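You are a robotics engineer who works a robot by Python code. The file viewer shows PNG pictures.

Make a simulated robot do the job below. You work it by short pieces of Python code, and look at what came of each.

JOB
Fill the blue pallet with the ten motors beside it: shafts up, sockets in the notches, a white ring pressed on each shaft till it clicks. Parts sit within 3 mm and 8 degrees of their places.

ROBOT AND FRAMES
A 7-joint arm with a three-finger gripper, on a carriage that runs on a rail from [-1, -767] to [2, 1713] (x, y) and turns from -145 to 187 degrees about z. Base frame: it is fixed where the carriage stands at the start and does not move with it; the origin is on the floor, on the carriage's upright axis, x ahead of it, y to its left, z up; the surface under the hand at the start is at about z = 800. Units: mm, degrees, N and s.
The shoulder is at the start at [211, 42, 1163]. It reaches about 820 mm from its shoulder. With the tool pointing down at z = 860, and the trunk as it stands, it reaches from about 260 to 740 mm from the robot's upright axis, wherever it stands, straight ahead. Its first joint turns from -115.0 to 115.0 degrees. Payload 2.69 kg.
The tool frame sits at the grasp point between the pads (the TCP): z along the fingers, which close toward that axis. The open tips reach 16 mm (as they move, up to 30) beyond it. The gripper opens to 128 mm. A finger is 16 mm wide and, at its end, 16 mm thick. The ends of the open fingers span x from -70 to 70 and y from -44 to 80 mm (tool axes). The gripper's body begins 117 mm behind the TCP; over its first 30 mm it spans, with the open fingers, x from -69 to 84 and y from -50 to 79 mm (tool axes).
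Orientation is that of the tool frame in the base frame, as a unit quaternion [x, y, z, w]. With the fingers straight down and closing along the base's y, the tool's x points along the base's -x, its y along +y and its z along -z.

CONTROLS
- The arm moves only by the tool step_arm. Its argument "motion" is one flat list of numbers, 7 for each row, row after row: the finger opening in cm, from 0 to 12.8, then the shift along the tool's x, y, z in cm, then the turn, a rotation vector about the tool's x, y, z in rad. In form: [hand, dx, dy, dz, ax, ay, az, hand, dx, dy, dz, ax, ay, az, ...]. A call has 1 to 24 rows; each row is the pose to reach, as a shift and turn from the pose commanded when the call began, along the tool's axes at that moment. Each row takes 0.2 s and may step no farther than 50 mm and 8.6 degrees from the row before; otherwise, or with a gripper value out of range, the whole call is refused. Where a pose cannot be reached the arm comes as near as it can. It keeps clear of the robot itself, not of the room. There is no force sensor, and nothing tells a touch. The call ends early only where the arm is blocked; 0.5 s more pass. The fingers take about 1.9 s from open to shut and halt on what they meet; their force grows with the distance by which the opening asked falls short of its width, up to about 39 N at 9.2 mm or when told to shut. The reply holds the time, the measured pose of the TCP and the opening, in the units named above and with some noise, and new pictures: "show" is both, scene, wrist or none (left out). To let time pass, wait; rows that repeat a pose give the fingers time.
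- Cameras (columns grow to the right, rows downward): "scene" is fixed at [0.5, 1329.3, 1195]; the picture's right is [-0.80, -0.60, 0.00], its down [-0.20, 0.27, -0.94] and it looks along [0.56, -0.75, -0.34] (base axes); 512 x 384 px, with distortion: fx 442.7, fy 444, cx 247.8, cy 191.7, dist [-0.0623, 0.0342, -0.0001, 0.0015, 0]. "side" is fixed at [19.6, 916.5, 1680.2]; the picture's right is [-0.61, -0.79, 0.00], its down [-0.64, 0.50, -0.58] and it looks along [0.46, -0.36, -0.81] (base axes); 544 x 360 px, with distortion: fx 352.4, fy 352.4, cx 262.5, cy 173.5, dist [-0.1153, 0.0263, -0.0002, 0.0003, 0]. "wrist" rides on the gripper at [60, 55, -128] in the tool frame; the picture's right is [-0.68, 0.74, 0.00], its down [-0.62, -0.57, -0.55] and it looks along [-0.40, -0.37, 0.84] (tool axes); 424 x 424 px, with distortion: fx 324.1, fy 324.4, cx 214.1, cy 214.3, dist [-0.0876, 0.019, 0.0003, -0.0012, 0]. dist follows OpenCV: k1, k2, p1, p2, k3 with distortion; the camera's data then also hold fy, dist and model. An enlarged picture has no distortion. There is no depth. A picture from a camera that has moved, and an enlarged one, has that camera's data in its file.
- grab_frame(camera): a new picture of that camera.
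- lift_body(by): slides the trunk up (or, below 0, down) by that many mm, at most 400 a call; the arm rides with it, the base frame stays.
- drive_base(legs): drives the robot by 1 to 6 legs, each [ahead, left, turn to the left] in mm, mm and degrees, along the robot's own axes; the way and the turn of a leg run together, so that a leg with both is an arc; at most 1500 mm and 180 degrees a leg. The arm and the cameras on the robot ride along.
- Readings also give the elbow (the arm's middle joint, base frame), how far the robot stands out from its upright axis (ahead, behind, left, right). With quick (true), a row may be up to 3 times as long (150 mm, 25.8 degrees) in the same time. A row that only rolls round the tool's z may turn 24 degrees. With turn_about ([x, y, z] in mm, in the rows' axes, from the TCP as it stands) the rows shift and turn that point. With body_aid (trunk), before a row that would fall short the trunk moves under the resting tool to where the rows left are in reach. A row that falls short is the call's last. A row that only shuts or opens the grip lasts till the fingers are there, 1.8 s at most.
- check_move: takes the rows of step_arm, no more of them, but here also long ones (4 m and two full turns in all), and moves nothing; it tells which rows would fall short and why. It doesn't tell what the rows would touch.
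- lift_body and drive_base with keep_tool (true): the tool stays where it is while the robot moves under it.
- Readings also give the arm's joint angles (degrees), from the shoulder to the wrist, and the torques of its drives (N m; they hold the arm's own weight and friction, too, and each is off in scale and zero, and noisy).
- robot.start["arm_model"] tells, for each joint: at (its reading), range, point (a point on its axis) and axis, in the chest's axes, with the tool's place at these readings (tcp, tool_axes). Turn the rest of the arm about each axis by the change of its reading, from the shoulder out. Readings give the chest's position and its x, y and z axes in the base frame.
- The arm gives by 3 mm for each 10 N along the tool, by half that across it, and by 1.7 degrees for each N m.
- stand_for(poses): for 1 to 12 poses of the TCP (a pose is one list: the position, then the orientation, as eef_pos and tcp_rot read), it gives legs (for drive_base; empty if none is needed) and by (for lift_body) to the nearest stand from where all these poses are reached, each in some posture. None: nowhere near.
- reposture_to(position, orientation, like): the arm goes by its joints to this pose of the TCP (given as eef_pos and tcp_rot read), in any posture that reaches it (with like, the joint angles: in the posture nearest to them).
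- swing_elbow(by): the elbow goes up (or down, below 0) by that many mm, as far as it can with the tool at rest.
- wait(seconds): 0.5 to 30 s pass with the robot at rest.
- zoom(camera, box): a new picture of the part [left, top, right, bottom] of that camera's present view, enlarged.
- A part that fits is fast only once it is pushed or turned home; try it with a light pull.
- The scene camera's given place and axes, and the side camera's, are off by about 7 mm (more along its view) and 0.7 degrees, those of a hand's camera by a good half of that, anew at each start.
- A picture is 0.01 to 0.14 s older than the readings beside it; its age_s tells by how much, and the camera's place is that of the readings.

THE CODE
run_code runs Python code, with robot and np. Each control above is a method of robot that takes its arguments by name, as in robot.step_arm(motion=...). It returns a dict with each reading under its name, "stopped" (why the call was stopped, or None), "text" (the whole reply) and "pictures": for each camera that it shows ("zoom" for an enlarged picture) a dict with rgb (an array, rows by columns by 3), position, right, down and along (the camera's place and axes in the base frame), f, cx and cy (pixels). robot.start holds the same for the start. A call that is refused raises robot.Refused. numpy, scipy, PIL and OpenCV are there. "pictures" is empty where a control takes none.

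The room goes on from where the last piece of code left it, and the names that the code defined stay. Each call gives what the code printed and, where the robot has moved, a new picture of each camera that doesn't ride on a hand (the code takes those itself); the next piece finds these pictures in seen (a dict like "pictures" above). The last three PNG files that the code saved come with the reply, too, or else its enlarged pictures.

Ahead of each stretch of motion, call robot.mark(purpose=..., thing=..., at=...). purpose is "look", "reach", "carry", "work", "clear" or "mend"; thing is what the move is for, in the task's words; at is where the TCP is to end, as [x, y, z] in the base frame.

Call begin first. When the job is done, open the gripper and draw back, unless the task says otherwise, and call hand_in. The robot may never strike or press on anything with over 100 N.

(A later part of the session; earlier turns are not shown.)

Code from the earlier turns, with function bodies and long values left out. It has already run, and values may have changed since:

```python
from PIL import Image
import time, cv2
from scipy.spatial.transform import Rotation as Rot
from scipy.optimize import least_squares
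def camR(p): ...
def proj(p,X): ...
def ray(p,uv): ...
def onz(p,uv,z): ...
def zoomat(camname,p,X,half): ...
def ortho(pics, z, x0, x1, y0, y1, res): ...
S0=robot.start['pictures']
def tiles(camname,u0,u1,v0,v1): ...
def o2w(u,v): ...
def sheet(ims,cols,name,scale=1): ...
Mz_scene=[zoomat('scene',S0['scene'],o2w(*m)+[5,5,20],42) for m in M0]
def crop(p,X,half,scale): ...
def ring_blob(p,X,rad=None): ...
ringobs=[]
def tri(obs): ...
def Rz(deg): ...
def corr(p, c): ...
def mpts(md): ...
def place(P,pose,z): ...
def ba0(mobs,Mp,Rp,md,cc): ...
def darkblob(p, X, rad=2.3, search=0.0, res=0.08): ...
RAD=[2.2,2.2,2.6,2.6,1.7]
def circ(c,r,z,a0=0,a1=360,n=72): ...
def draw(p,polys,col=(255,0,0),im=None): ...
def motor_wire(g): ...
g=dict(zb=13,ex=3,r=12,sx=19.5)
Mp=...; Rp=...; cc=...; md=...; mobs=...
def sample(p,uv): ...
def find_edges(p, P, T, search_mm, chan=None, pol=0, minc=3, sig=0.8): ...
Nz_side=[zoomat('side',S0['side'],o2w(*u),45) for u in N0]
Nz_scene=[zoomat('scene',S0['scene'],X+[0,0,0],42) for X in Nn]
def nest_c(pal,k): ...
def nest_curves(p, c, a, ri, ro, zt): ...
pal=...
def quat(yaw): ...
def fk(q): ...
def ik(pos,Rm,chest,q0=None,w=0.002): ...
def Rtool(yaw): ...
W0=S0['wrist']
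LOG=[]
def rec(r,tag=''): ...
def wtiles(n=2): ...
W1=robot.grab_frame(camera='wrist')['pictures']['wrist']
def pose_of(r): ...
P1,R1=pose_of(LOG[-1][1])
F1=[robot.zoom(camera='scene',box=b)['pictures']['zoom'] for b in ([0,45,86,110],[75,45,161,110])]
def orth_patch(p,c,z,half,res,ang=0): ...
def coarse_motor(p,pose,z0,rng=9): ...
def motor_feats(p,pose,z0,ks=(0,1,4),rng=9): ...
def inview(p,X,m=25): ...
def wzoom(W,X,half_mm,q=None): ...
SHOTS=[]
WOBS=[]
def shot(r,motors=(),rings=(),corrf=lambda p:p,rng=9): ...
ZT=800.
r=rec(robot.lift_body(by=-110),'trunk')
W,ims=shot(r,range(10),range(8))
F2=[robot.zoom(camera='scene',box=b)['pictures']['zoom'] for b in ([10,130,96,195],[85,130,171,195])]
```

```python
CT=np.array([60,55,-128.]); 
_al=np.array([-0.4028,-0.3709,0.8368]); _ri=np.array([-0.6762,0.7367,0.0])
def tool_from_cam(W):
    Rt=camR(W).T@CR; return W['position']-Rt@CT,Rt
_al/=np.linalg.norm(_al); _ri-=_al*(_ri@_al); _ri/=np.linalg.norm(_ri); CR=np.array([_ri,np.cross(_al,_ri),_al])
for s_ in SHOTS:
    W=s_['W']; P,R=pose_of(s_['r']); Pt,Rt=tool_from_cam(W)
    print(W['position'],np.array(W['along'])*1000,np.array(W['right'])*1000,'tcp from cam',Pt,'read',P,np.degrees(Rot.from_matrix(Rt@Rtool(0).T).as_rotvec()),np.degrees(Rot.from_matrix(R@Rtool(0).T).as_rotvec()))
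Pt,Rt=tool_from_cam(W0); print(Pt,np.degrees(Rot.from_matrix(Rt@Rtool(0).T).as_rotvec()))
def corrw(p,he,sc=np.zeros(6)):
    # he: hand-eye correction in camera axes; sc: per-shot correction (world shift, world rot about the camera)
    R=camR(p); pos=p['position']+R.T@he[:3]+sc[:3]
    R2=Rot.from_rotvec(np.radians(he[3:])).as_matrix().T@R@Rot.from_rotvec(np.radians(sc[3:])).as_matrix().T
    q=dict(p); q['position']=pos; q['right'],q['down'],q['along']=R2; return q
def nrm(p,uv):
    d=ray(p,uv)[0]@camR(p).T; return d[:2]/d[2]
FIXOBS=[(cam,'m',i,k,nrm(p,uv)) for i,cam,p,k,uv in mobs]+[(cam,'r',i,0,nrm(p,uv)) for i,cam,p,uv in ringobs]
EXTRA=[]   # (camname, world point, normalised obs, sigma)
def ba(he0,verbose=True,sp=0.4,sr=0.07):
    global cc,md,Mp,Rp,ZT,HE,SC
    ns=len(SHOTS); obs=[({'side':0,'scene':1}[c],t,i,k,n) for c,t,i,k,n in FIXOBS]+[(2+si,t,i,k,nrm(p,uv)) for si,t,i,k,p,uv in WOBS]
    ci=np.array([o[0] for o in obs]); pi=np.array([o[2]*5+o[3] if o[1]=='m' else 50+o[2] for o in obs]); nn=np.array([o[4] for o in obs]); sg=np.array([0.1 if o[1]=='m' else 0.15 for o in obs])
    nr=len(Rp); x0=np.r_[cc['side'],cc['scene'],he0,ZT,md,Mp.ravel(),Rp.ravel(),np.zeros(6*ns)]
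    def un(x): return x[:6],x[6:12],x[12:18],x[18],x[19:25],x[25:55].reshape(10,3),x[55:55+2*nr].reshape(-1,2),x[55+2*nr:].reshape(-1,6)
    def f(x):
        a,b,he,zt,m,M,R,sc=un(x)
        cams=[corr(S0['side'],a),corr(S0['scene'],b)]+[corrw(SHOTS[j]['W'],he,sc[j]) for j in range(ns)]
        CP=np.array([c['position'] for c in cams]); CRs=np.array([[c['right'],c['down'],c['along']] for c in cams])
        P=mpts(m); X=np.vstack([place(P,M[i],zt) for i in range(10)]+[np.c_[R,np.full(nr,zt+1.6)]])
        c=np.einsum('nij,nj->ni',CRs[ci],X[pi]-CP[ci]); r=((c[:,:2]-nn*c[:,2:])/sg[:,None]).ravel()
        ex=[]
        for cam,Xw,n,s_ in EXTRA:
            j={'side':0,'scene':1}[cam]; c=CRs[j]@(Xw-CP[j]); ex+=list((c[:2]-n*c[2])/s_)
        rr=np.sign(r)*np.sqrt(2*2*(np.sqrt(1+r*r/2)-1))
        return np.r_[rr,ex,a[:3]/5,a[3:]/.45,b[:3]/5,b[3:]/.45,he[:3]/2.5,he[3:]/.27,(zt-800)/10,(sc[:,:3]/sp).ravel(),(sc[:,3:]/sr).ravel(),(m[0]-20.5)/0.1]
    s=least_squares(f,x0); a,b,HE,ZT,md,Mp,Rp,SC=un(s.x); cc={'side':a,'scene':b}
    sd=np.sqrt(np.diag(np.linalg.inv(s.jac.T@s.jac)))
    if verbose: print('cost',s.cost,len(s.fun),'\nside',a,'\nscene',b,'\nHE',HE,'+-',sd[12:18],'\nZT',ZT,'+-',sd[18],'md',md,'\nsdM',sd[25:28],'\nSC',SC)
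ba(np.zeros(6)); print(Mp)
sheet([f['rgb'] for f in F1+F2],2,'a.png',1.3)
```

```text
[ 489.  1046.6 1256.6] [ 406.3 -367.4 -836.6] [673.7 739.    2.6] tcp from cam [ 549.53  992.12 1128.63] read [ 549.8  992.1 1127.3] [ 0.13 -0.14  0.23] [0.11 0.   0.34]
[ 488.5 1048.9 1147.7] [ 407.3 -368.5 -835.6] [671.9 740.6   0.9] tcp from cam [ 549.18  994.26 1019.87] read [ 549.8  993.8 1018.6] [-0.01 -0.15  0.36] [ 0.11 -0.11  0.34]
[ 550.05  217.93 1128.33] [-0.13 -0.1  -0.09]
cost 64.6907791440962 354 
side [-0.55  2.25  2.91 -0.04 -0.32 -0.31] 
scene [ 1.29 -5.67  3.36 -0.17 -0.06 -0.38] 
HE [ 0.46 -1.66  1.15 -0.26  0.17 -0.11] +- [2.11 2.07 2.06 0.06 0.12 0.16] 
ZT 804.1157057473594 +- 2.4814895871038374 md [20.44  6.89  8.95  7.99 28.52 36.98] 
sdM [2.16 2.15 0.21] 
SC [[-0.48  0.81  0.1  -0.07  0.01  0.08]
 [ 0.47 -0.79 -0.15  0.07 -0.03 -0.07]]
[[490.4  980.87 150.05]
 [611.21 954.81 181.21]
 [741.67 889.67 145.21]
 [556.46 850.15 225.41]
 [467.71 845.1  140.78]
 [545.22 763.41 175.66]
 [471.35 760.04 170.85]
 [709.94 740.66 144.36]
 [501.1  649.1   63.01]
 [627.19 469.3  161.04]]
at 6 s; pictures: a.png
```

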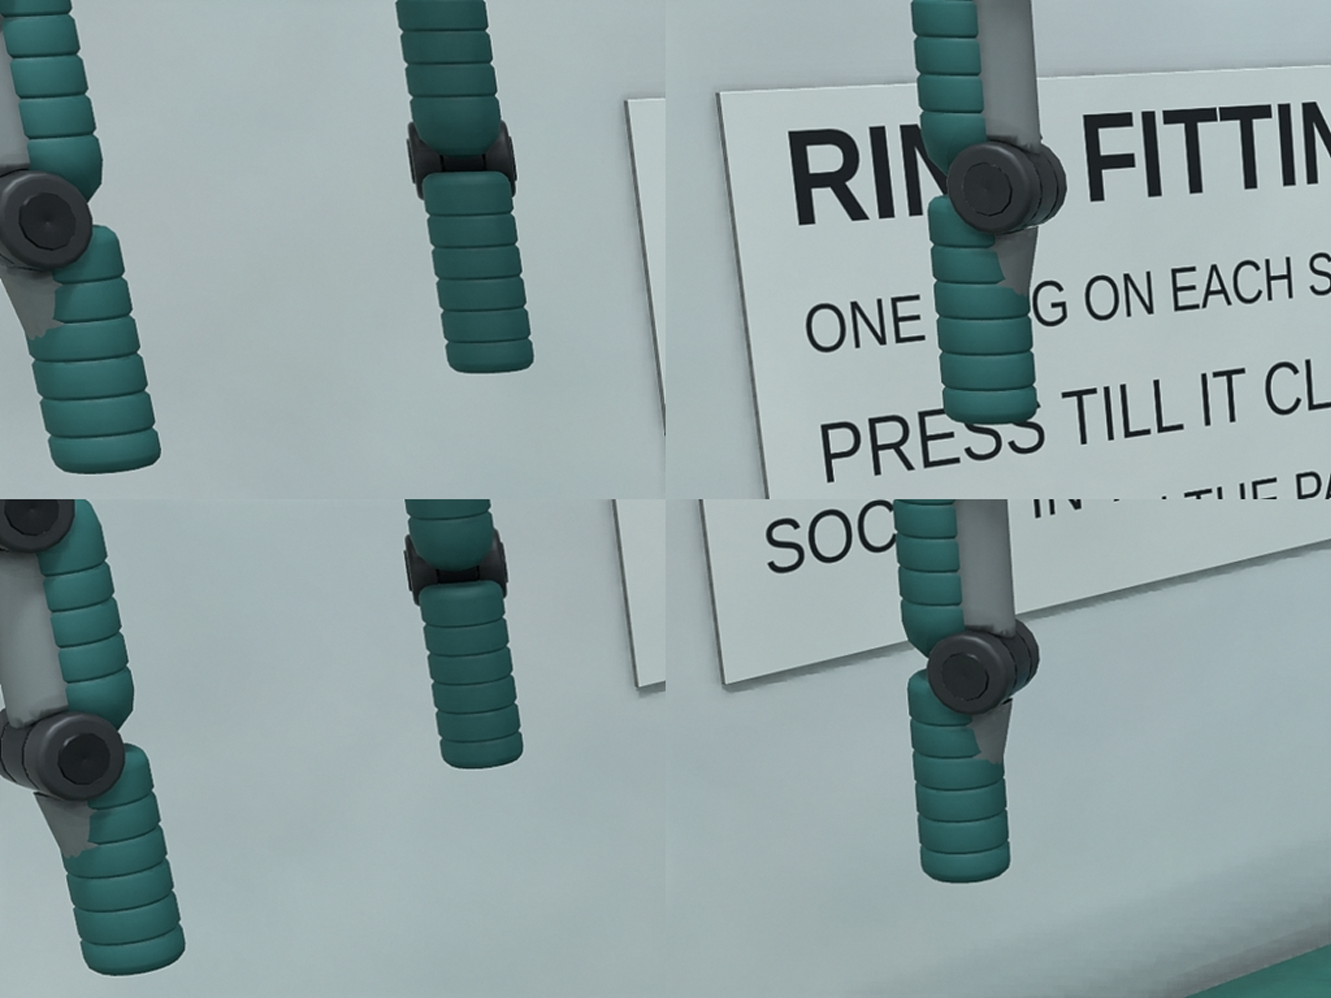

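```python
from scipy.spatial import ConvexHull
FA=np.radians([90,210,330])
def finger_pts(r,ext,j,L=26,rf=8,rb=2.2):
    c=np.array([r*np.cos(FA[j]),r*np.sin(FA[j])]); out=[]
    for t in np.radians([0,18,36,54,72,90]): out.append(circ(c,rf-rb+rb*np.cos(t),ext-rb+rb*np.sin(t),0,355,72))
    out.append(circ(c,rf,ext-L,0,355,72)); return np.vstack(out)
def silhouette(p,X,step=4):
    uv=proj(p,X); h=ConvexHull(uv).vertices; top=len(X)-72; P=[];T=[]
    for a,b in zip(h,np.roll(h,-1)):
        if a>=top and b>=top: continue
        d=np.linalg.norm(uv[a]-uv[b]); n=max(1,int(d/step))
        if d<1e-3: continue
        for t in (np.arange(n)+.5)/n: P.append(X[a]+(X[b]-X[a])*t); T.append((X[b]-X[a])/np.linalg.norm(X[b]-X[a]))
    return np.array(P),np.array(T)
def fit_finger(p,Pt,Rt,gap,ext,j,L=12,searches=(5,2,1),chan=None,d0=None,minc=1.5):
    X0=finger_pts(gap/2+8,ext,j,L)@Rt.T+Pt; tip=Pt+Rt@np.array([(gap/2+8)*np.cos(FA[j]),(gap/2+8)*np.sin(FA[j]),ext])
    Rc=camR(p); d=np.zeros(2) if d0 is None else np.array(d0,float)
    for sm in searches:
        P,T=silhouette(p,X0+d@Rc[:2]); idx,e,n,sc=find_edges(p,P,T,sm,chan=chan,minc=minc); P=P[idx]-d@Rc[:2]
        s=least_squares(lambda x:((proj(p,P+x@Rc[:2])-e)*n).sum(1)/sc/(0.15*sm),d,loss='cauchy'); d=s.x
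    P,T=silhouette(p,X0+d@Rc[:2]); im=p['rgb'].copy()
    for u in proj(p,P): cv2.circle(im,(int(u[0]*16),int(u[1]*16)),8,(255,0,0),-1,cv2.LINE_AA,4)
    return proj(p,tip+d@Rc[:2])[0],tip,d,im,np.median(np.abs(s.fun))*0.15*sm
def avg_pose(s_):
    P,R=pose_of(s_['r']); Pt,Rt=tool_from_cam(s_['W']); return (P+Pt)/2,Rot.from_matrix([R,Rt]).mean().as_matrix()
ims=[]; EXTRA=[]; FF=[]
for si,F in((0,F1),(1,F2)):
    Pt,Rt=avg_pose(SHOTS[si])
    for j in range(3):
        tip=Pt+Rt@np.array([72*np.cos(FA[j]),72*np.sin(FA[j]),16])
        for p in F:
            q=corr(p,cc['scene'])
            if inview(q,tip,40):
                uv,tip,d,im,res=fit_finger(q,Pt,Rt,128,16,j,L=20); print(si,j,d,res); FF.append((si,j,nrm(q,uv),tip)); u,v=uv.astype(int); ims.append(im[max(0,v-150):v+40,max(0,u-70):u+70]); break
sheet(ims,6,'a.png',1.6)
Pt,Rt=tool_from_cam(SHOTS[1]['W']); ims=[]; W=SHOTS[1]['W']
for j in range(3):
    tip=Pt+Rt@np.array([72*np.cos(FA[j]),72*np.sin(FA[j]),10]); p=wzoom(W,tip,20,corrw(W,HE)); q=corrw(p,HE)
    P,T=silhouette(q,finger_pts(72,16,j,20)@Rt.T+Pt); im=np.clip(p['rgb'].astype(float)*2.2,0,255).astype(np.uint8)
    for u in proj(q,P): cv2.circle(im,(int(u[0]*16),int(u[1]*16)),8,(255,0,0),-1,cv2.LINE_AA,4)
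    ims.append(im)
sheet(ims,3,'b.png')
```

```text
0 1 [-0.01 -3.75] 0.051171844803349416
0 2 [0.73 1.23] 0.29194897521560215
1 1 [ 1.16 -3.82] 0.06589452546608328
1 2 [ 1.02 -4.07] 0.07826297425866247
at 6 s; pictures: a.png, b.png
```

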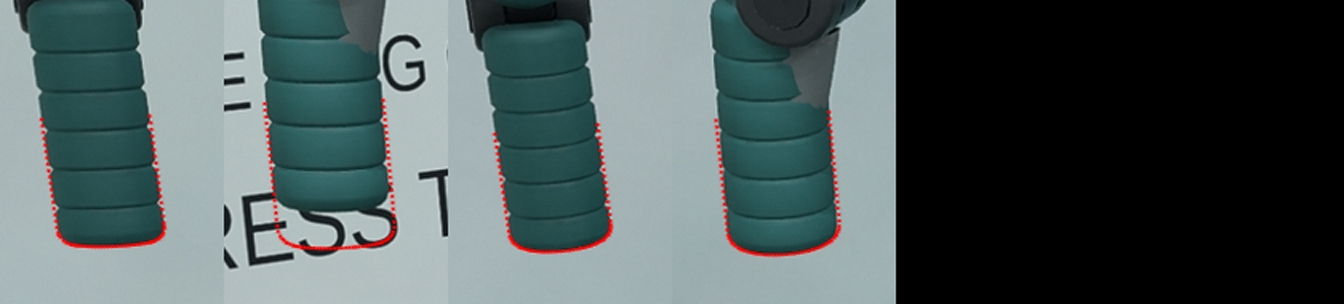

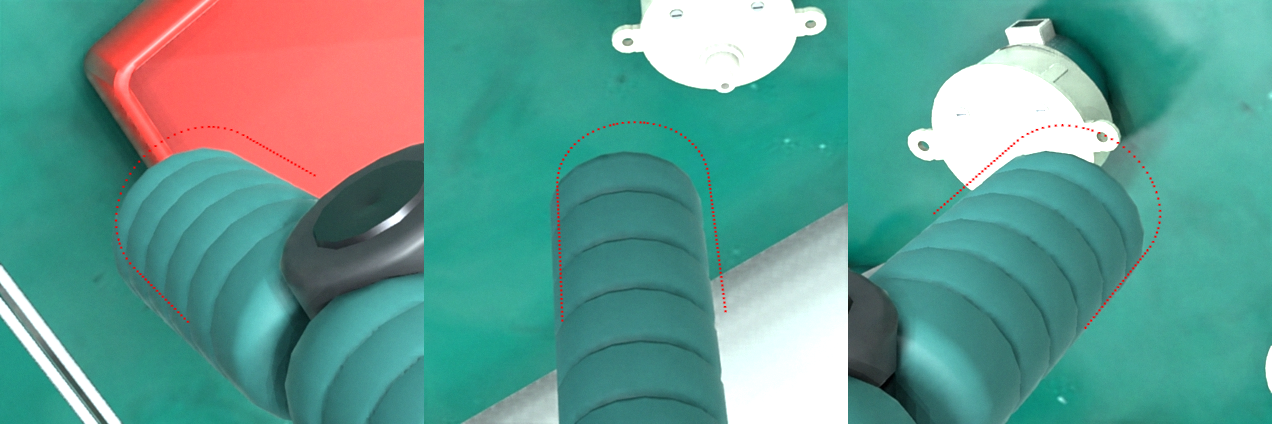

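```python
EXTRA=[('scene',tip,n,0.6) for si,j,n,tip in FF if (si,j)!=(0,2)]
HAND=[]  # (tool point, normalised obs in the nominal camera, sigma)
Pt,Rt=tool_from_cam(SHOTS[1]['W']); ims=[]; W=SHOTS[1]['W']
for j,d0 in zip(range(3),([-.3,1.8],[-.7,3],[-1.3,2])):
    tip=Pt+Rt@np.array([72*np.cos(FA[j]),72*np.sin(FA[j]),10]); p=wzoom(W,tip,20,corrw(W,HE)); q=corrw(p,HE)
    uv,tip,d,im,res=fit_finger(q,Pt,Rt,128,16,j,L=15,searches=(1.0,0.6,0.5),d0=d0,minc=0.7); print(d,res)
    HAND.append(((tip-Pt)@Rt,nrm(q,uv),0.3)); ims.append(np.clip(im*1.8,0,255).astype(np.uint8))
sheet(ims,3,'b.png')
def he_cam(he):
    return CT+CR.T@he[:3],Rot.from_rotvec(np.radians(he[3:])).as_matrix().T@CR
def ba(he0,verbose=True,sp=0.45,sr=0.08):
    global cc,md,Mp,Rp,ZT,HE,SC
    ns=len(SHOTS); obs=[({'side':0,'scene':1}[c],t,i,k,n) for c,t,i,k,n in FIXOBS]+[(2+si,t,i,k,nrm(p,uv)) for si,t,i,k,p,uv in WOBS]
    ci=np.array([o[0] for o in obs]); pi=np.array([o[2]*5+o[3] if o[1]=='m' else 50+o[2] for o in obs]); nn=np.array([o[4] for o in obs]); sg=np.array([0.1 if o[1]=='m' else 0.15 for o in obs])
    nr=len(Rp); x0=np.r_[cc['side'],cc['scene'],he0,ZT,md,Mp.ravel(),Rp.ravel(),np.zeros(6*ns)]
    mean=[]
    for s_ in SHOTS:
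        P,R=avg_pose(s_); Pt,Rt=tool_from_cam(s_['W']); mean.append((P,R))
    def un(x): return x[:6],x[6:12],x[12:18],x[18],x[19:25],x[25:55].reshape(10,3),x[55:55+2*nr].reshape(-1,2),x[55+2*nr:].reshape(-1,6)
    def f(x):
        a,b,he,zt,m,M,R,sc=un(x); ct,cr=he_cam(he)
        cams=[corr(S0['side'],a),corr(S0['scene'],b)]; CP=[c['position'] for c in cams]; CRs=[[c['right'],c['down'],c['along']] for c in cams]
        dR=Rot.from_rotvec(np.radians(sc[:,3:])).as_matrix()
        for j in range(ns):
            Rt=dR[j]@mean[j][1]; CP.append(mean[j][0]+sc[j,:3]+Rt@ct); CRs.append(cr@Rt.T)
        CP=np.array(CP);CRs=np.array(CRs)
        P=mpts(m); X=np.vstack([place(P,M[i],zt) for i in range(10)]+[np.c_[R,np.full(nr,zt+1.6)]])
        c=np.einsum('nij,nj->ni',CRs[ci],X[pi]-CP[ci]); r=((c[:,:2]-nn*c[:,2:])/sg[:,None]).ravel()
        ex=[]
        for cam,Xw,n,s_ in EXTRA:
            j={'side':0,'scene':1}[cam]; c=CRs[j]@(Xw-CP[j]); ex+=list((c[:2]-n*c[2])/s_)
        for Xt,n,s_ in HAND: c=cr@(Xt-ct); ex+=list((c[:2]-n*c[2])/s_)
        rr=np.sign(r)*np.sqrt(2*2*(np.sqrt(1+r*r/2)-1))
        return np.r_[ex,rr,a[:3]/5,a[3:]/.45,b[:3]/5,b[3:]/.45,he[:3]/2.5,he[3:]/.27,(zt-800)/10,(sc[:,:3]/sp).ravel(),(sc[:,3:]/sr).ravel(),(m[0]-20.5)/0.1]
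    s=least_squares(f,x0); a,b,HE,ZT,md,Mp,Rp,SC=un(s.x); cc={'side':a,'scene':b}
    sd=np.sqrt(np.diag(np.linalg.inv(s.jac.T@s.jac)))
    if verbose: print('cost',s.cost,len(s.fun),'ex',s.fun[:2*len(EXTRA)+2*len(HAND)],'\nside',a,'\nscene',b,'\nHE',HE,'+-',sd[12:18],'\nZT',ZT,'+-',sd[18],'md',md,'\nsdM',sd[25:28],'\nSC',SC)
ba(HE); print(Mp,Rp)
```

```text
[-0.37  2.2 ] 0.08199843013160227
[-0.72  3.09] 0.03457642158771005
[-1.76  2.54] 0.0677925196957294
cost 62.29752824476904 366 ex [ 1.2  -0.03 -0.76 -0.02 -0.56  0.36  0.05 -0.15 -0.21  0.03  0.17 -0.  ] 
side [-1.04  3.9  -0.13 -0.04 -0.31 -0.33] 
scene [ 0.87 -3.77 -0.15 -0.18 -0.06 -0.4 ] 
HE [ 1.46 -4.54  2.76 -0.32  0.15 -0.07] +- [0.32 0.27 0.35 0.07 0.09 0.1 ] 
ZT 800.3306352517999 +- 0.8115843277974817 md [20.45  6.9   8.96  7.99 28.54 37.01] 
sdM [0.39 0.38 0.15] 
SC [[-0.36  0.74  0.09 -0.07 -0.03  0.05]
 [ 0.38 -0.7  -0.19  0.05 -0.   -0.03]]
[[490.21 982.32 150.03]
 [611.1  956.21 181.2 ]
 [741.63 890.97 145.19]
 [556.28 851.48 225.39]
 [467.45 846.45 140.76]
 [545.   764.67 175.65]
 [471.08 761.32 170.83]
 [709.83 741.84 144.35]
 [500.81 650.28  62.99]
 [626.95 470.28 161.02]] [[476.73 911.76]
 [421.6  905.69]
 [405.82 728.23]
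 [455.02 706.2 ]
 [507.95 702.99]
 [335.9  945.06]
 [332.16 808.51]
 [338.3  520.88]]
at 6 s; pictures: b.png
```

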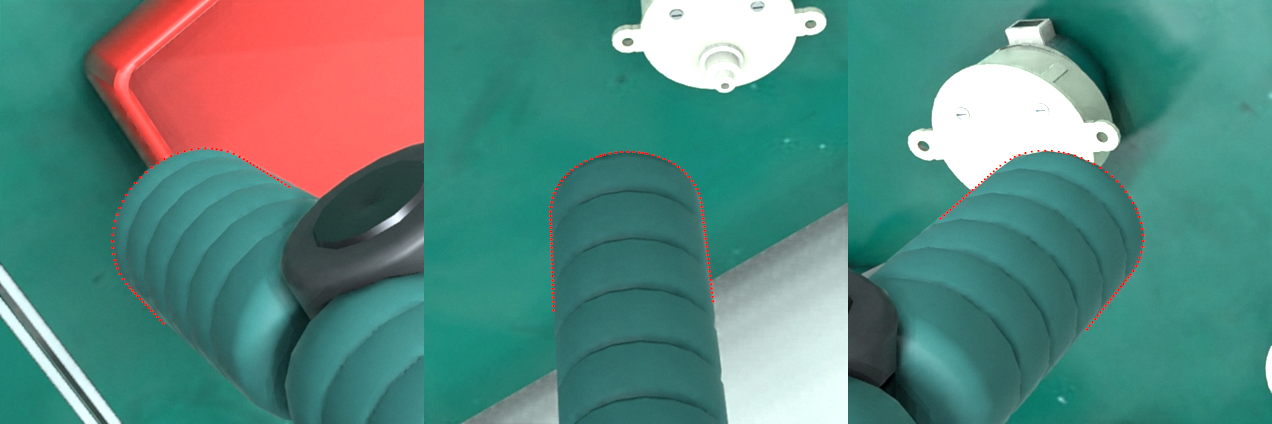

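```python
from scipy.spatial.transform import Slerp
P_,R_=avg_pose(SHOTS[1]); CMD=dict(P=P_+SC[1,:3],R=Rtool(0.33),gap=128.)
def rows_of(seq):
    rows=[]
    for P,R,gp in seq:
        d=(np.asarray(P)-CMD['P'])@CMD['R']/10; a=Rot.from_matrix(CMD['R'].T@R).as_rotvec()
        rows+=[float(gp)/10,*map(float,d),*map(float,a)]
    return rows
def run(seq,tag='',**kw):
    for k in range(0,len(seq),24):
        part=seq[k:k+24]; r=robot.step_arm(motion=rows_of(part),**kw)
        CMD.update(P=np.array(part[-1][0],float),R=part[-1][1],gap=part[-1][2]); rec(r,tag); LOG[-1][1]['cmd']=(CMD['P'].copy(),CMD['R'].copy())
        P,R=pose_of(r); print('   read-cmd',P-CMD['P'],np.degrees(Rot.from_matrix(R@CMD['R'].T).as_rotvec()))
        if r['stopped'] or 'short' in r['text']: print(r['text']); raise RuntimeError('stopped')
    return r
def traj(pts,R1=None,gap1=None,rad=35,v=225,acc=450,rot=(0.08,0.92),gapw=(0.1,0.6),start=None,vend=None):
    P0,R0,g0=start or (CMD['P'],CMD['R'],CMD['gap']); R1=R0 if R1 is None else R1; gap1=g0 if gap1 is None else gap1
    pts=[np.array(P0,float)]+[np.array(p,float) for p in pts]; D=[pts[0]]
    for i in range(1,len(pts)-1):
        a,b,c=pts[i-1:i+2]; la,lc=np.linalg.norm(b-a),np.linalg.norm(c-b)
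        if la<1e-6 or lc<1e-6: continue
        A=b+(a-b)/la*min(rad,la*(0.5 if i>1 else 0.65)); C=b+(c-b)/lc*min(rad*1.5,lc*(0.5 if i<len(pts)-2 else 0.8))
        D+=[(1-t)**2*A+2*t*(1-t)*b+t*t*C for t in np.linspace(0,1,12)]
    D=np.array(D+[pts[-1]]); s=np.r_[0,np.cumsum(np.linalg.norm(np.diff(D,axis=0),axis=1))]; L=s[-1]
    ang=np.degrees(Rot.from_matrix(R0.T@R1).magnitude()); sl=Slerp([0,1],Rot.from_matrix([R0,R1]))
    vv=min(v,np.sqrt(L*acc)) if L>0 else 1; T=L/vv+vv/acc; n=max(1,int(np.ceil(T/0.2)))
    while True:
        t=np.arange(1,n+1)/n*T; ta=vv/acc
        u=np.where(t<ta,.5*acc*t*t,np.where(t>T-ta,L-.5*acc*(T-t)**2,.5*acc*ta*ta+vv*(t-ta))) if L>0 else 0*t
        fr=np.clip((t/T-rot[0])/(rot[1]-rot[0]),0,1); fr=0.6*fr+0.4*fr*fr*(3-2*fr)
        if (np.diff(np.r_[0,fr])*ang).max()<8.3: break
        n+=1
    P=np.stack([np.interp(u,s,D[:,k]) for k in range(3)],1)
    return [(P[k],sl(fr[k]).as_matrix(),g0 if t[k]/T<gapw[0] else gap1) for k in range(n)]
def check(seq):
    r=robot.check_move(motion=rows_of(seq[:24])); print(r['text'])
seq=traj([[*Mp[0,:2],915],[*Mp[0,:2],875]],Rtool(Mp[0,2]-150),54,gapw=(0,1),v=150); print(len(seq)); check(seq)
robot.mark(purpose='reach',thing='motor',at=[*map(float,Mp[0,:2]),845])
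r=run(seq,'hover m0')
W,ims=shot(r,range(10),range(8),lambda p:corrw(p,HE),rng=4); sheet(ims,4,'b.png',0.7)
Image.fromarray(W['rgb']).resize((848,848)).save('w.png')
p=zoomat('scene',corr(S0['scene'],cc['scene']),[*Mp[0,:2],840],55); Image.fromarray(p['rgb']).resize((1024,768)).save('a.png'); F3=p
```

```text
7
every row is in reach
hover m0 t 8.2 pos [488.6, 983.6, 874.8] q [0.003, 1.0, -0.002, -0.001] gap 53.6 stopped None J [-15.8, -14.8, 25.4, 116.9, -11.6, 43.9, 19.9] chest [1.4, 772.1, 1074.7]
   read-cmd [-1.61  1.28 -0.2 ] [-0.23  0.11 -0.38]
at 8 s; pictures: scene, side, b.png, w.png, a.png
```

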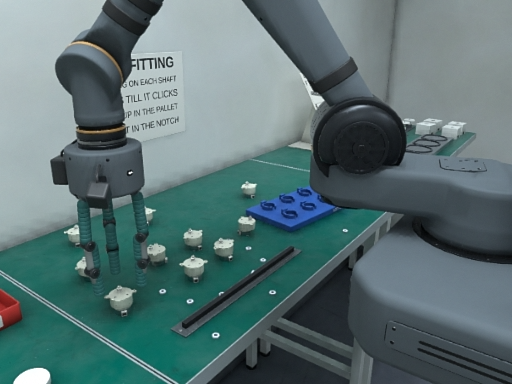

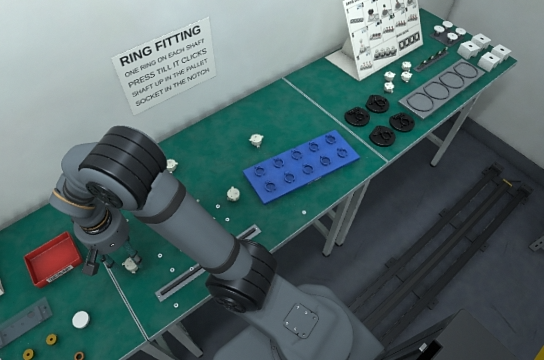

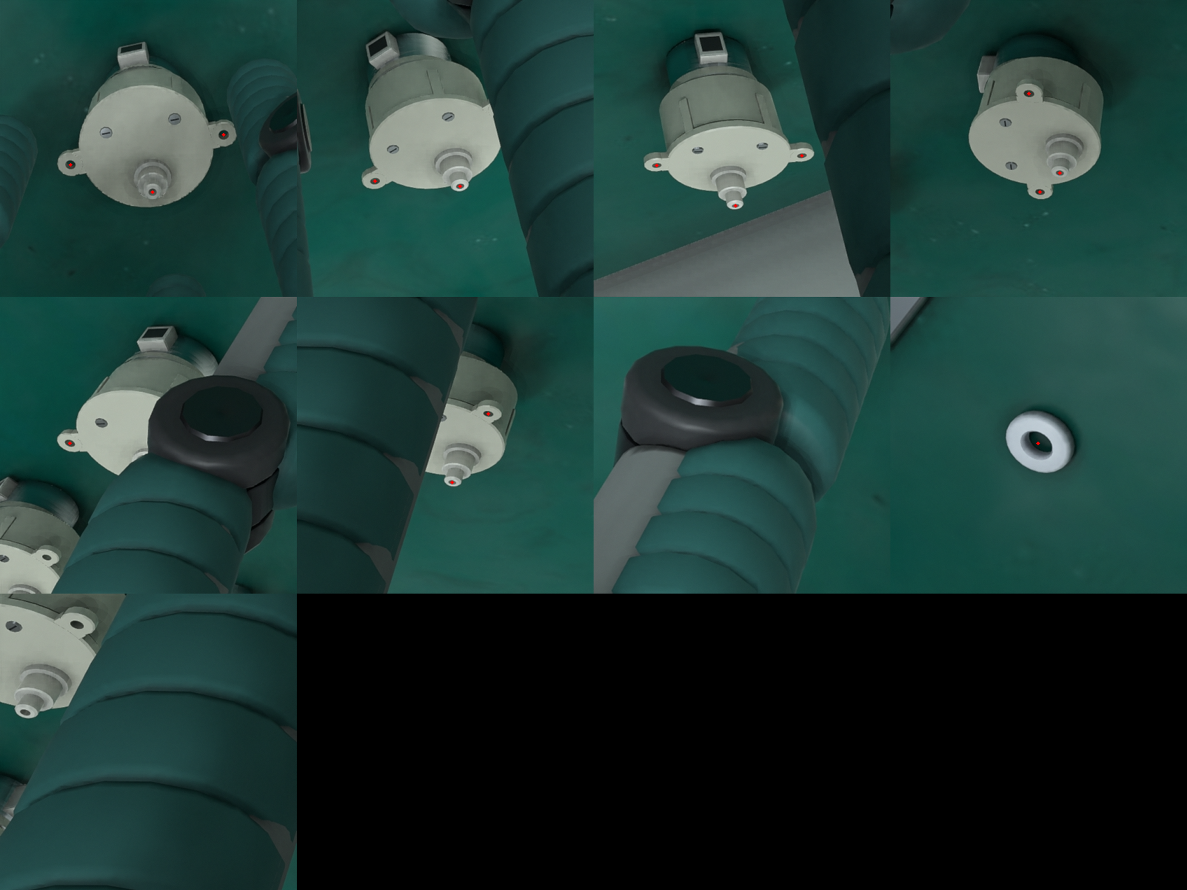

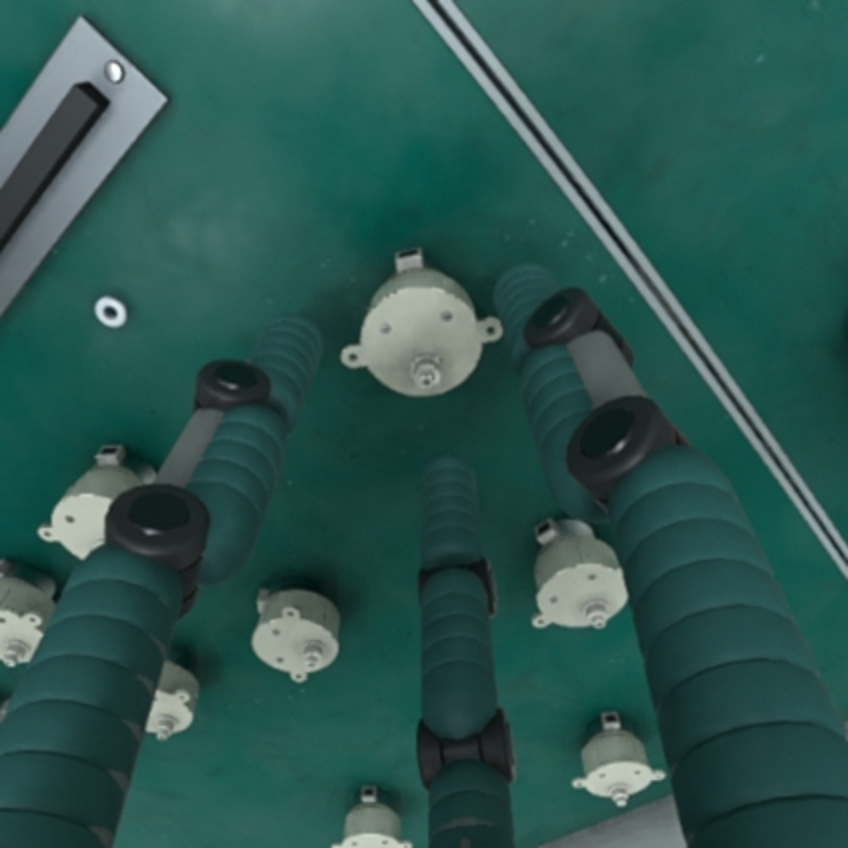

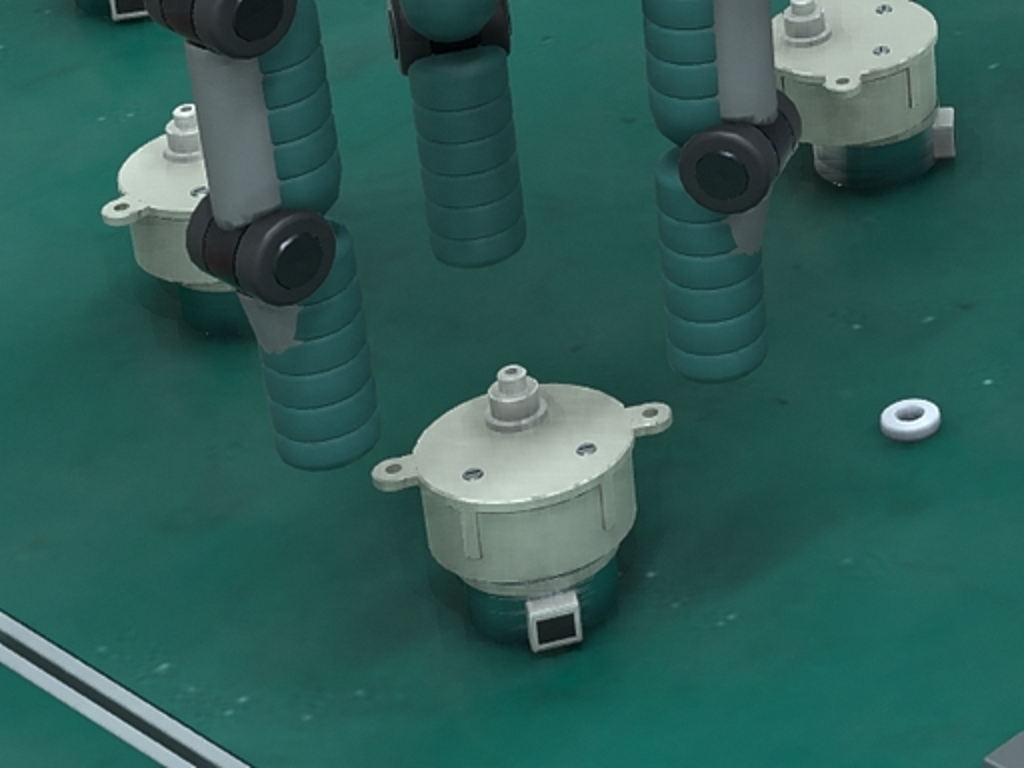

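```python
ba(HE); print(Mp)
def true_pose(si):
    P,R=avg_pose(SHOTS[si]); return P+SC[si,:3],Rot.from_rotvec(np.radians(SC[si,3:])).as_matrix()@R
def with_tool(p,Pt,Rt,he=None):
    ct,cr=he_cam(HE if he is None else he); q=dict(p); q['position']=Pt+Rt@ct; q['right'],q['down'],q['along']=cr@Rt.T; return q
Pt,Rt=true_pose(2); print('true',Pt,np.degrees(Rot.from_matrix(Rt@CMD['R'].T).as_rotvec()),'cam',tool_from_cam(SHOTS[2]['W'])[0])
ims=[]; W=SHOTS[2]['W']
for j in range(3):
    q=corr(F3,cc['scene']); uv,tip,d,im,res=fit_finger(q,Pt,Rt,53.8,29,j,L=12,searches=(2,1,.6),minc=0.7); u,v=uv.astype(int); ims.append(cv2.resize(im[max(0,v-70):v+30,u-50:u+50],(424,424)))
    p=wzoom(W,tip,20,corrw(W,HE)); q2=with_tool(p,Pt,Rt); uv2,_,d2,im2,res2=fit_finger(q2,Pt,Rt,53.8,29,j,L=12,searches=(1.2,.8,.5),minc=0.5); ims.append(np.clip(im2*1.8,0,255).astype(np.uint8))
    X=(tri([(q,uv),(q2,uv2)])-Pt)@Rt; print(j,d,d2,X,np.hypot(X[0],X[1]))
sheet(ims[0::2]+ims[1::2],3,'a.png')
ims=[]
for i in (0,1,3,4,5,6):
    q=crop(corr(Mz_scene[i],cc['scene']),[*Mp[i,:2],808],70,3.4); im=np.clip(q['rgb']*1.6,0,255).astype(np.uint8)
    ims.append(draw(q,[place(w,Mp[i],ZT) for w in [circ((3.5,0),12.2,0.0),circ((3.5,0),12.2,9)]],im=im))
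sheet(ims,3,'b.png')
```

```text
cost 84.81506134118378 402 ex [ 0.9  -0.02 -1.11 -0.38 -0.82 -0.19 -0.23  0.02 -0.56 -0.31  0.34 -0.18] 
side [-2.52  4.97  1.05 -0.04 -0.31 -0.46] 
scene [ 0.24 -1.78  0.05 -0.18 -0.05 -0.52] 
HE [ 1.25 -4.46  2.55 -0.3   0.24 -0.09] +- [0.3  0.24 0.33 0.05 0.08 0.09] 
ZT 799.6896668618126 +- 0.6481960146904221 md [20.49  6.91  8.98  8.01 28.59 37.07] 
sdM [0.34 0.33 0.14] 
SC [[-0.67  0.85  0.22 -0.11  0.   -0.13]
 [ 0.07 -0.57 -0.3   0.01  0.03 -0.21]
 [ 0.87 -0.07  0.3   0.08 -0.07  0.37]]
[[489.85 982.53 149.92]
 [610.95 956.09 181.06]
 [741.61 890.43 145.08]
 [555.78 851.27 225.26]
 [466.76 846.42 140.64]
 [544.29 764.31 175.53]
 [470.21 761.11 170.7 ]
 [709.42 741.08 144.22]
 [499.76 649.77  62.87]
 [625.77 469.13 160.89]]
true [490.5  982.63 874.81] [-0.17 -0.04  0.08] cam [490.66 981.79 874.23]
0 [0.13 0.7 ] [-0.05 -0.12] [-0.23 34.76 29.98] 34.76164494717389
1 [0.07 0.65] [ 0.01 -0.46] [-30.22 -17.43  29.74] 34.88955139732577
2 [ 0.05 -0.27] [ 0.11 -0.13] [ 30.38 -17.23  28.62] 34.9280974290221
at 8 s; pictures: a.png, b.png
```

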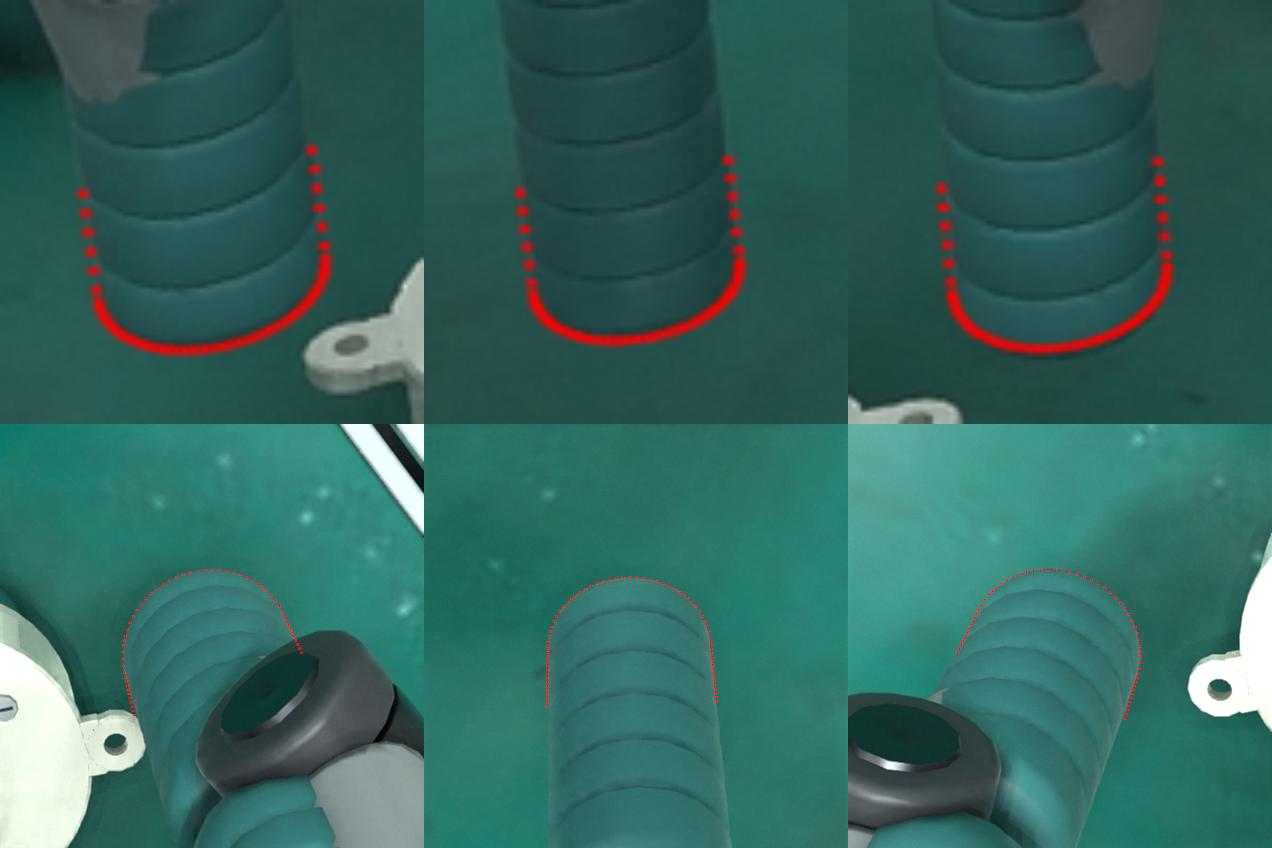

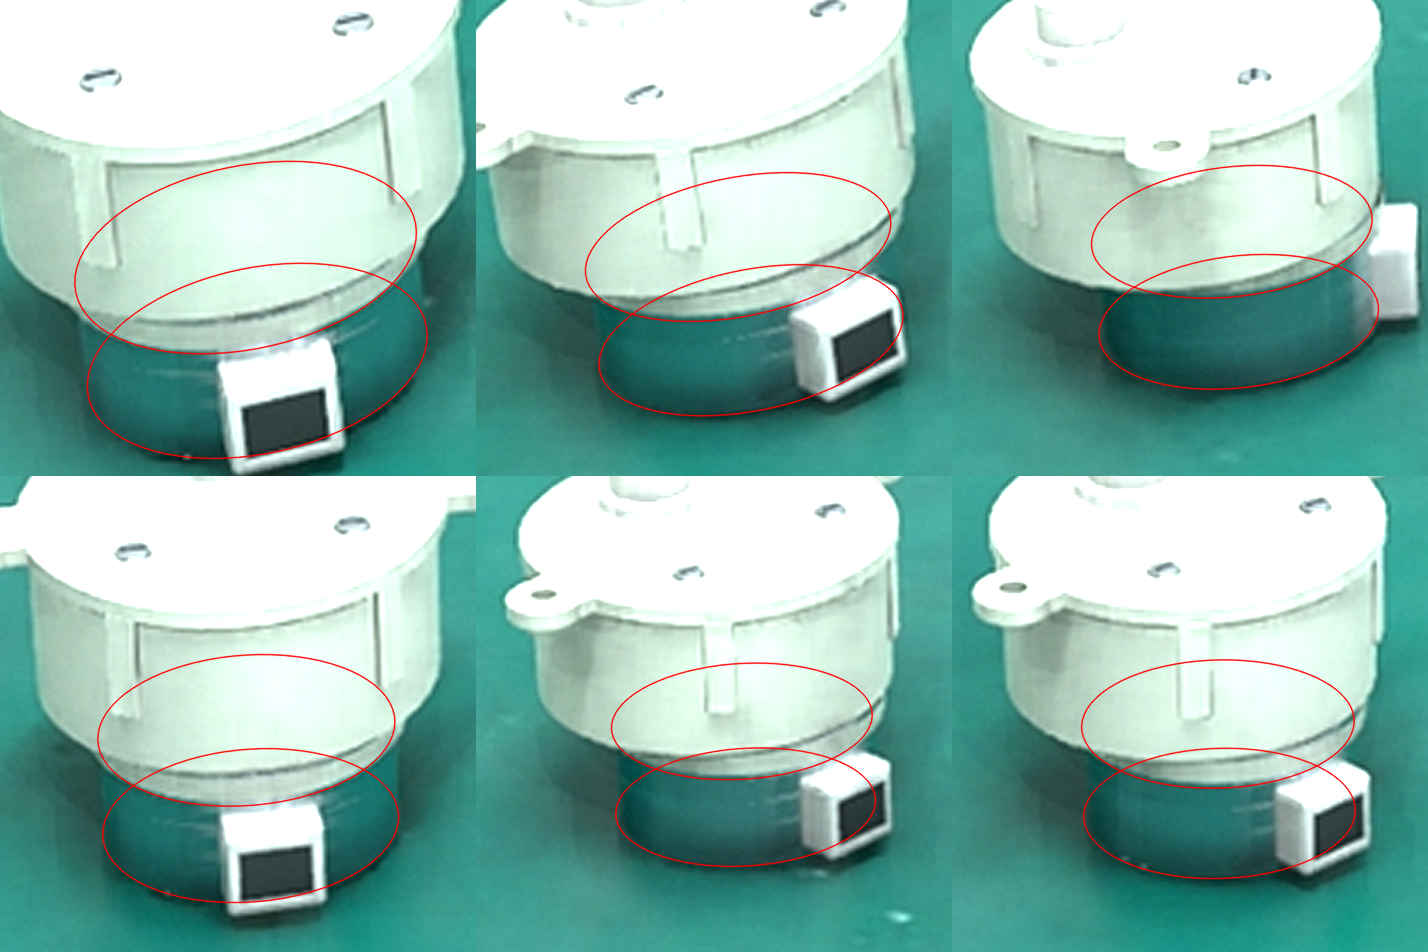

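```python
def ticks(q,P,im,col=(255,0,0),r=10):
    for u in proj(q,P): cv2.circle(im,(int(u[0]*16),int(u[1]*16)),r,col,-1,cv2.LINE_AA,4)
    return im
def cyl_sil(q,c,r,z0,z1,n=8):
    d=np.asarray(c[:2])-q['position'][:2]; D=np.linalg.norm(d); az=np.arctan2(-d[1],-d[0]); a=np.arccos(r/D)
    return [np.array([[c[0]+r*np.cos(az+s*a),c[1]+r*np.sin(az+s*a),z] for z in np.linspace(z0,z1,n)]) for s in(-1,1)],np.degrees(az),np.degrees(a)
def can_over(q,i,ex,r):
    c=place(np.array([[ex,0,0]]),Mp[i],ZT)[0]; L,az,a=cyl_sil(q,c,r,ZT+.5,ZT+11,5)
    im=np.clip(q['rgb']*1.7,0,255).astype(np.uint8)
    return ticks(q,np.vstack(L+[circ(c,r,ZT,az-a,az+a,17)]),im,r=14)
ims=[]
for i in (3,8,5,0):
    q=crop(corr(Mz_scene[i],cc['scene']),[*Mp[i,:2],808],60,4); ims.append(can_over(q,i,4.5,12.5))
for i in (3,1):
    p=wzoom(W,[*Mp[i,:2],808],20,corrw(W,HE)); q=crop(with_tool(p,Pt,Rt),[*Mp[i,:2],808],170,1.4); ims.append(can_over(q,i,4.5,12.5))
sheet(ims,3,'b.png')
```

```text
at 8 s; pictures: b.png
```

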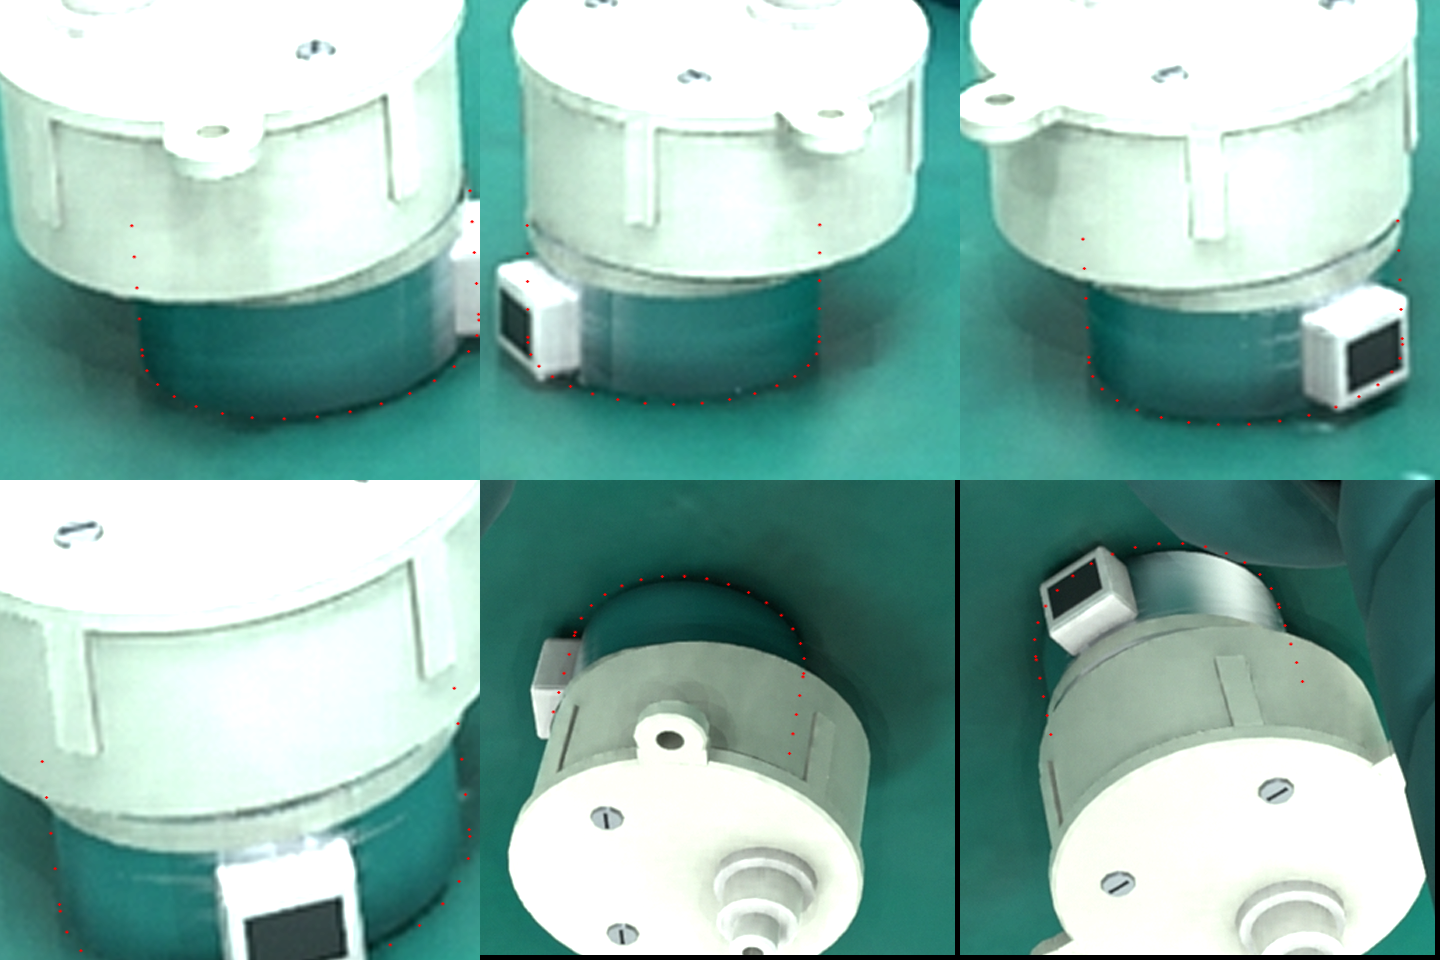

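```python
ECC=4.2
def fit_pal(pal,views,searches=(2.0,1.2,0.8),free=range(8)):
    free=list(free)
    for srch in searches:
        E=[]
        for k,q in views:
            c=nest_c(pal,k)
            for j,(P,T,t,r) in enumerate(nest_curves(q,c,pal[2],pal[5],pal[6],pal[7])):
                idx,e,n,sc=find_edges(q,P,T,srch,minc=2); E.append((k,q,j,t[idx],e,n,sc))
        def f(y):
            x=pal.copy(); x[free]=y; r=[]
            for k,q,j,t,e,n,sc in E:
                if len(t)==0: continue
                c=nest_c(x,k); tr=np.radians(t); P=np.stack([c[0]+x[5+j]*np.cos(tr),c[1]+x[5+j]*np.sin(tr),np.full(len(t),x[7])],1)
                r+=list(((proj(q,P)-e)*n).sum(1)/sc/0.15)
            return np.array(r)
        s=least_squares(f,pal[free],loss='cauchy'); pal=pal.copy(); pal[free]=s.x
    print('pal',pal,np.median(np.abs(s.fun))*0.15,len(s.fun)); return pal
pal[:2]+=[-5.3,-3.7]; pal[2]-=0.5
pal=fit_pal(pal,[(k,corr(Z[k],cc[c])) for k in range(10) for c,Z in(('side',Nz_side),('scene',Nz_scene))],(2.5,2,1.2,.8))
def hold(gap,n=1): return [(CMD['P'].copy(),CMD['R'].copy(),gap)]*n
def endof(seq): return seq[-1]
Pt,Rt=true_pose(2); CMD['P']=Pt.copy()
tgt=np.r_[Mp[0,:2],ZT+45]
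seq=traj([tgt],Rtool(Mp[0,2]-150),v=80); seq+=[(seq[-1][0],seq[-1][1],27.)]
r=run(seq,'grip m0')
W=robot.grab_frame(camera='wrist')['pictures']['wrist']; print(tool_from_cam(W)[0])
p=wzoom(W,[*Mp[0,:2],822],36,corrw(W,HE)); G0=p
p2=zoomat('scene',corr(S0['scene'],cc['scene']),[*Mp[0,:2],825],43); sheet([p['rgb'],p2['rgb']],2,'a.png',1.5)
```

```text
pal [465.18 413.43 170.82  63.98  66.01  13.05  16.14 823.65] 0.07154625897034776 643
grip m0 t 10.1 pos [487.9, 982.3, 845.7] q [0.003, 1.0, -0.002, -0.002] gap 33.8 stopped None J [-15.8, -14.8, 29.8, 118.8, -9.7, 36.6, 22.0] chest [1.3, 772.0, 1074.7]
   read-cmd [-1.95 -0.23  1.01] [-0.23  0.23 -0.26]
[489.03 983.08 844.23]
at 10 s; pictures: scene, side, a.png
```

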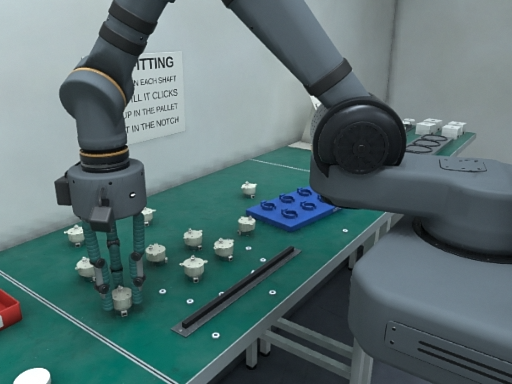

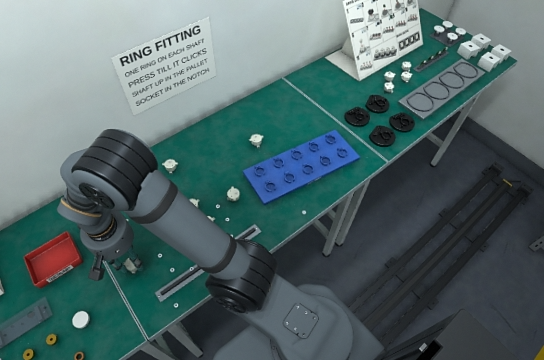

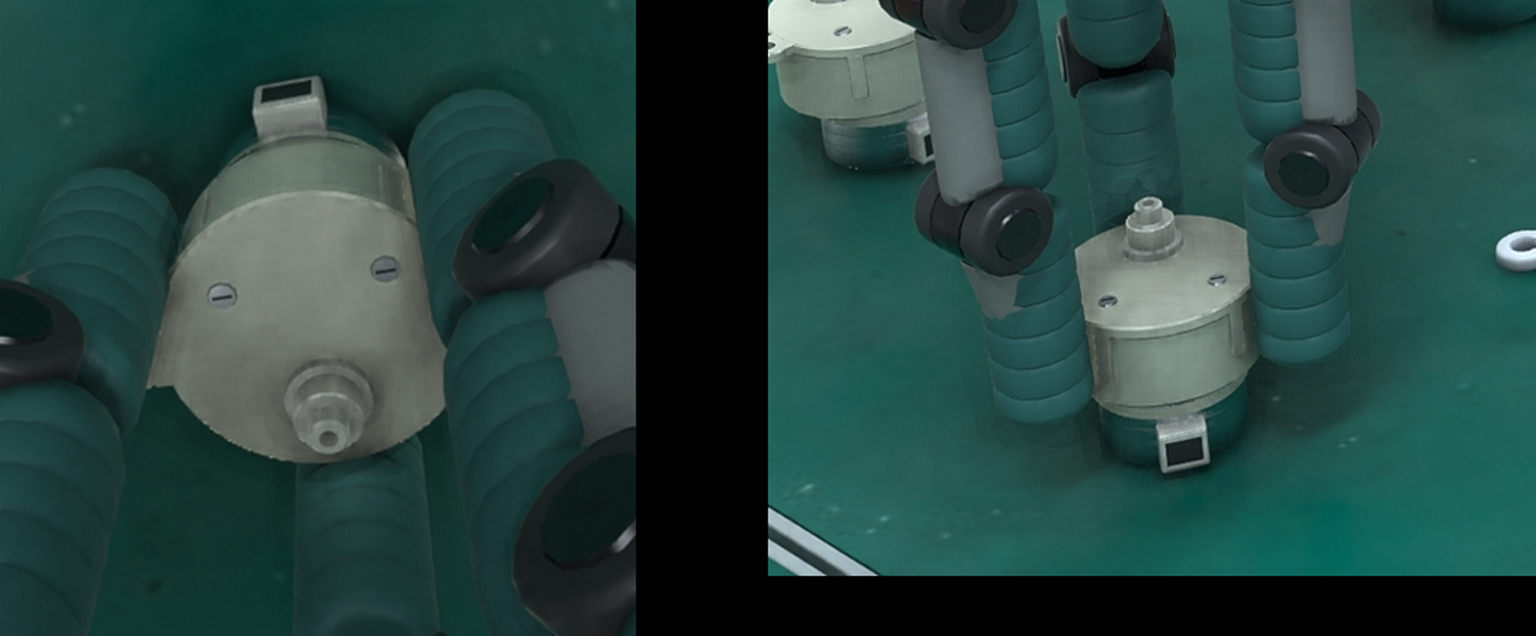

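```python
def nest_tcp(k): a=np.radians(pal[2]); return nest_c(pal,k)-ECC*np.array([np.cos(a),np.sin(a)])
CMD['P']=CMD['P']+[-0.6,0.2,0]
xy=nest_tcp(4); ZN=pal[7]-7.8
seq=traj([[*CMD['P'][:2],905],[*xy,905],[*xy,ZN+45+13]],Rtool(pal[2]-150),rad=25,rot=(0.15,0.85)); print(len(seq),xy,ZN); check(seq)
robot.mark(purpose='carry',thing='motor',at=[*map(float,xy),float(ZN+45)])
r=run(seq,'over n4')
W,ims=shot(r); Image.fromarray(W['rgb']).resize((848,848)).save('w.png')
p=wzoom(W,[*xy,835],40,corrw(W,HE)); Image.fromarray(p['rgb']).resize((848,848)).save('a.png')
```

```text
20 [479.85 277.33] 815.8545492937382
every row is in reach
over n4 t 14.5 pos [477.9, 279.8, 873.7] q [-0.18, 0.984, 0.002, 0.001] gap 33.8 stopped None J [50.7, -0.8, 57.0, 53.1, -23.8, 83.2, -94.4] chest [1.4, 771.9, 1074.7]
   read-cmd [-1.95  2.47 -0.15] [ 0.25 -0.07 -0.09]
at 14 s; pictures: scene, side, w.png, a.png
```

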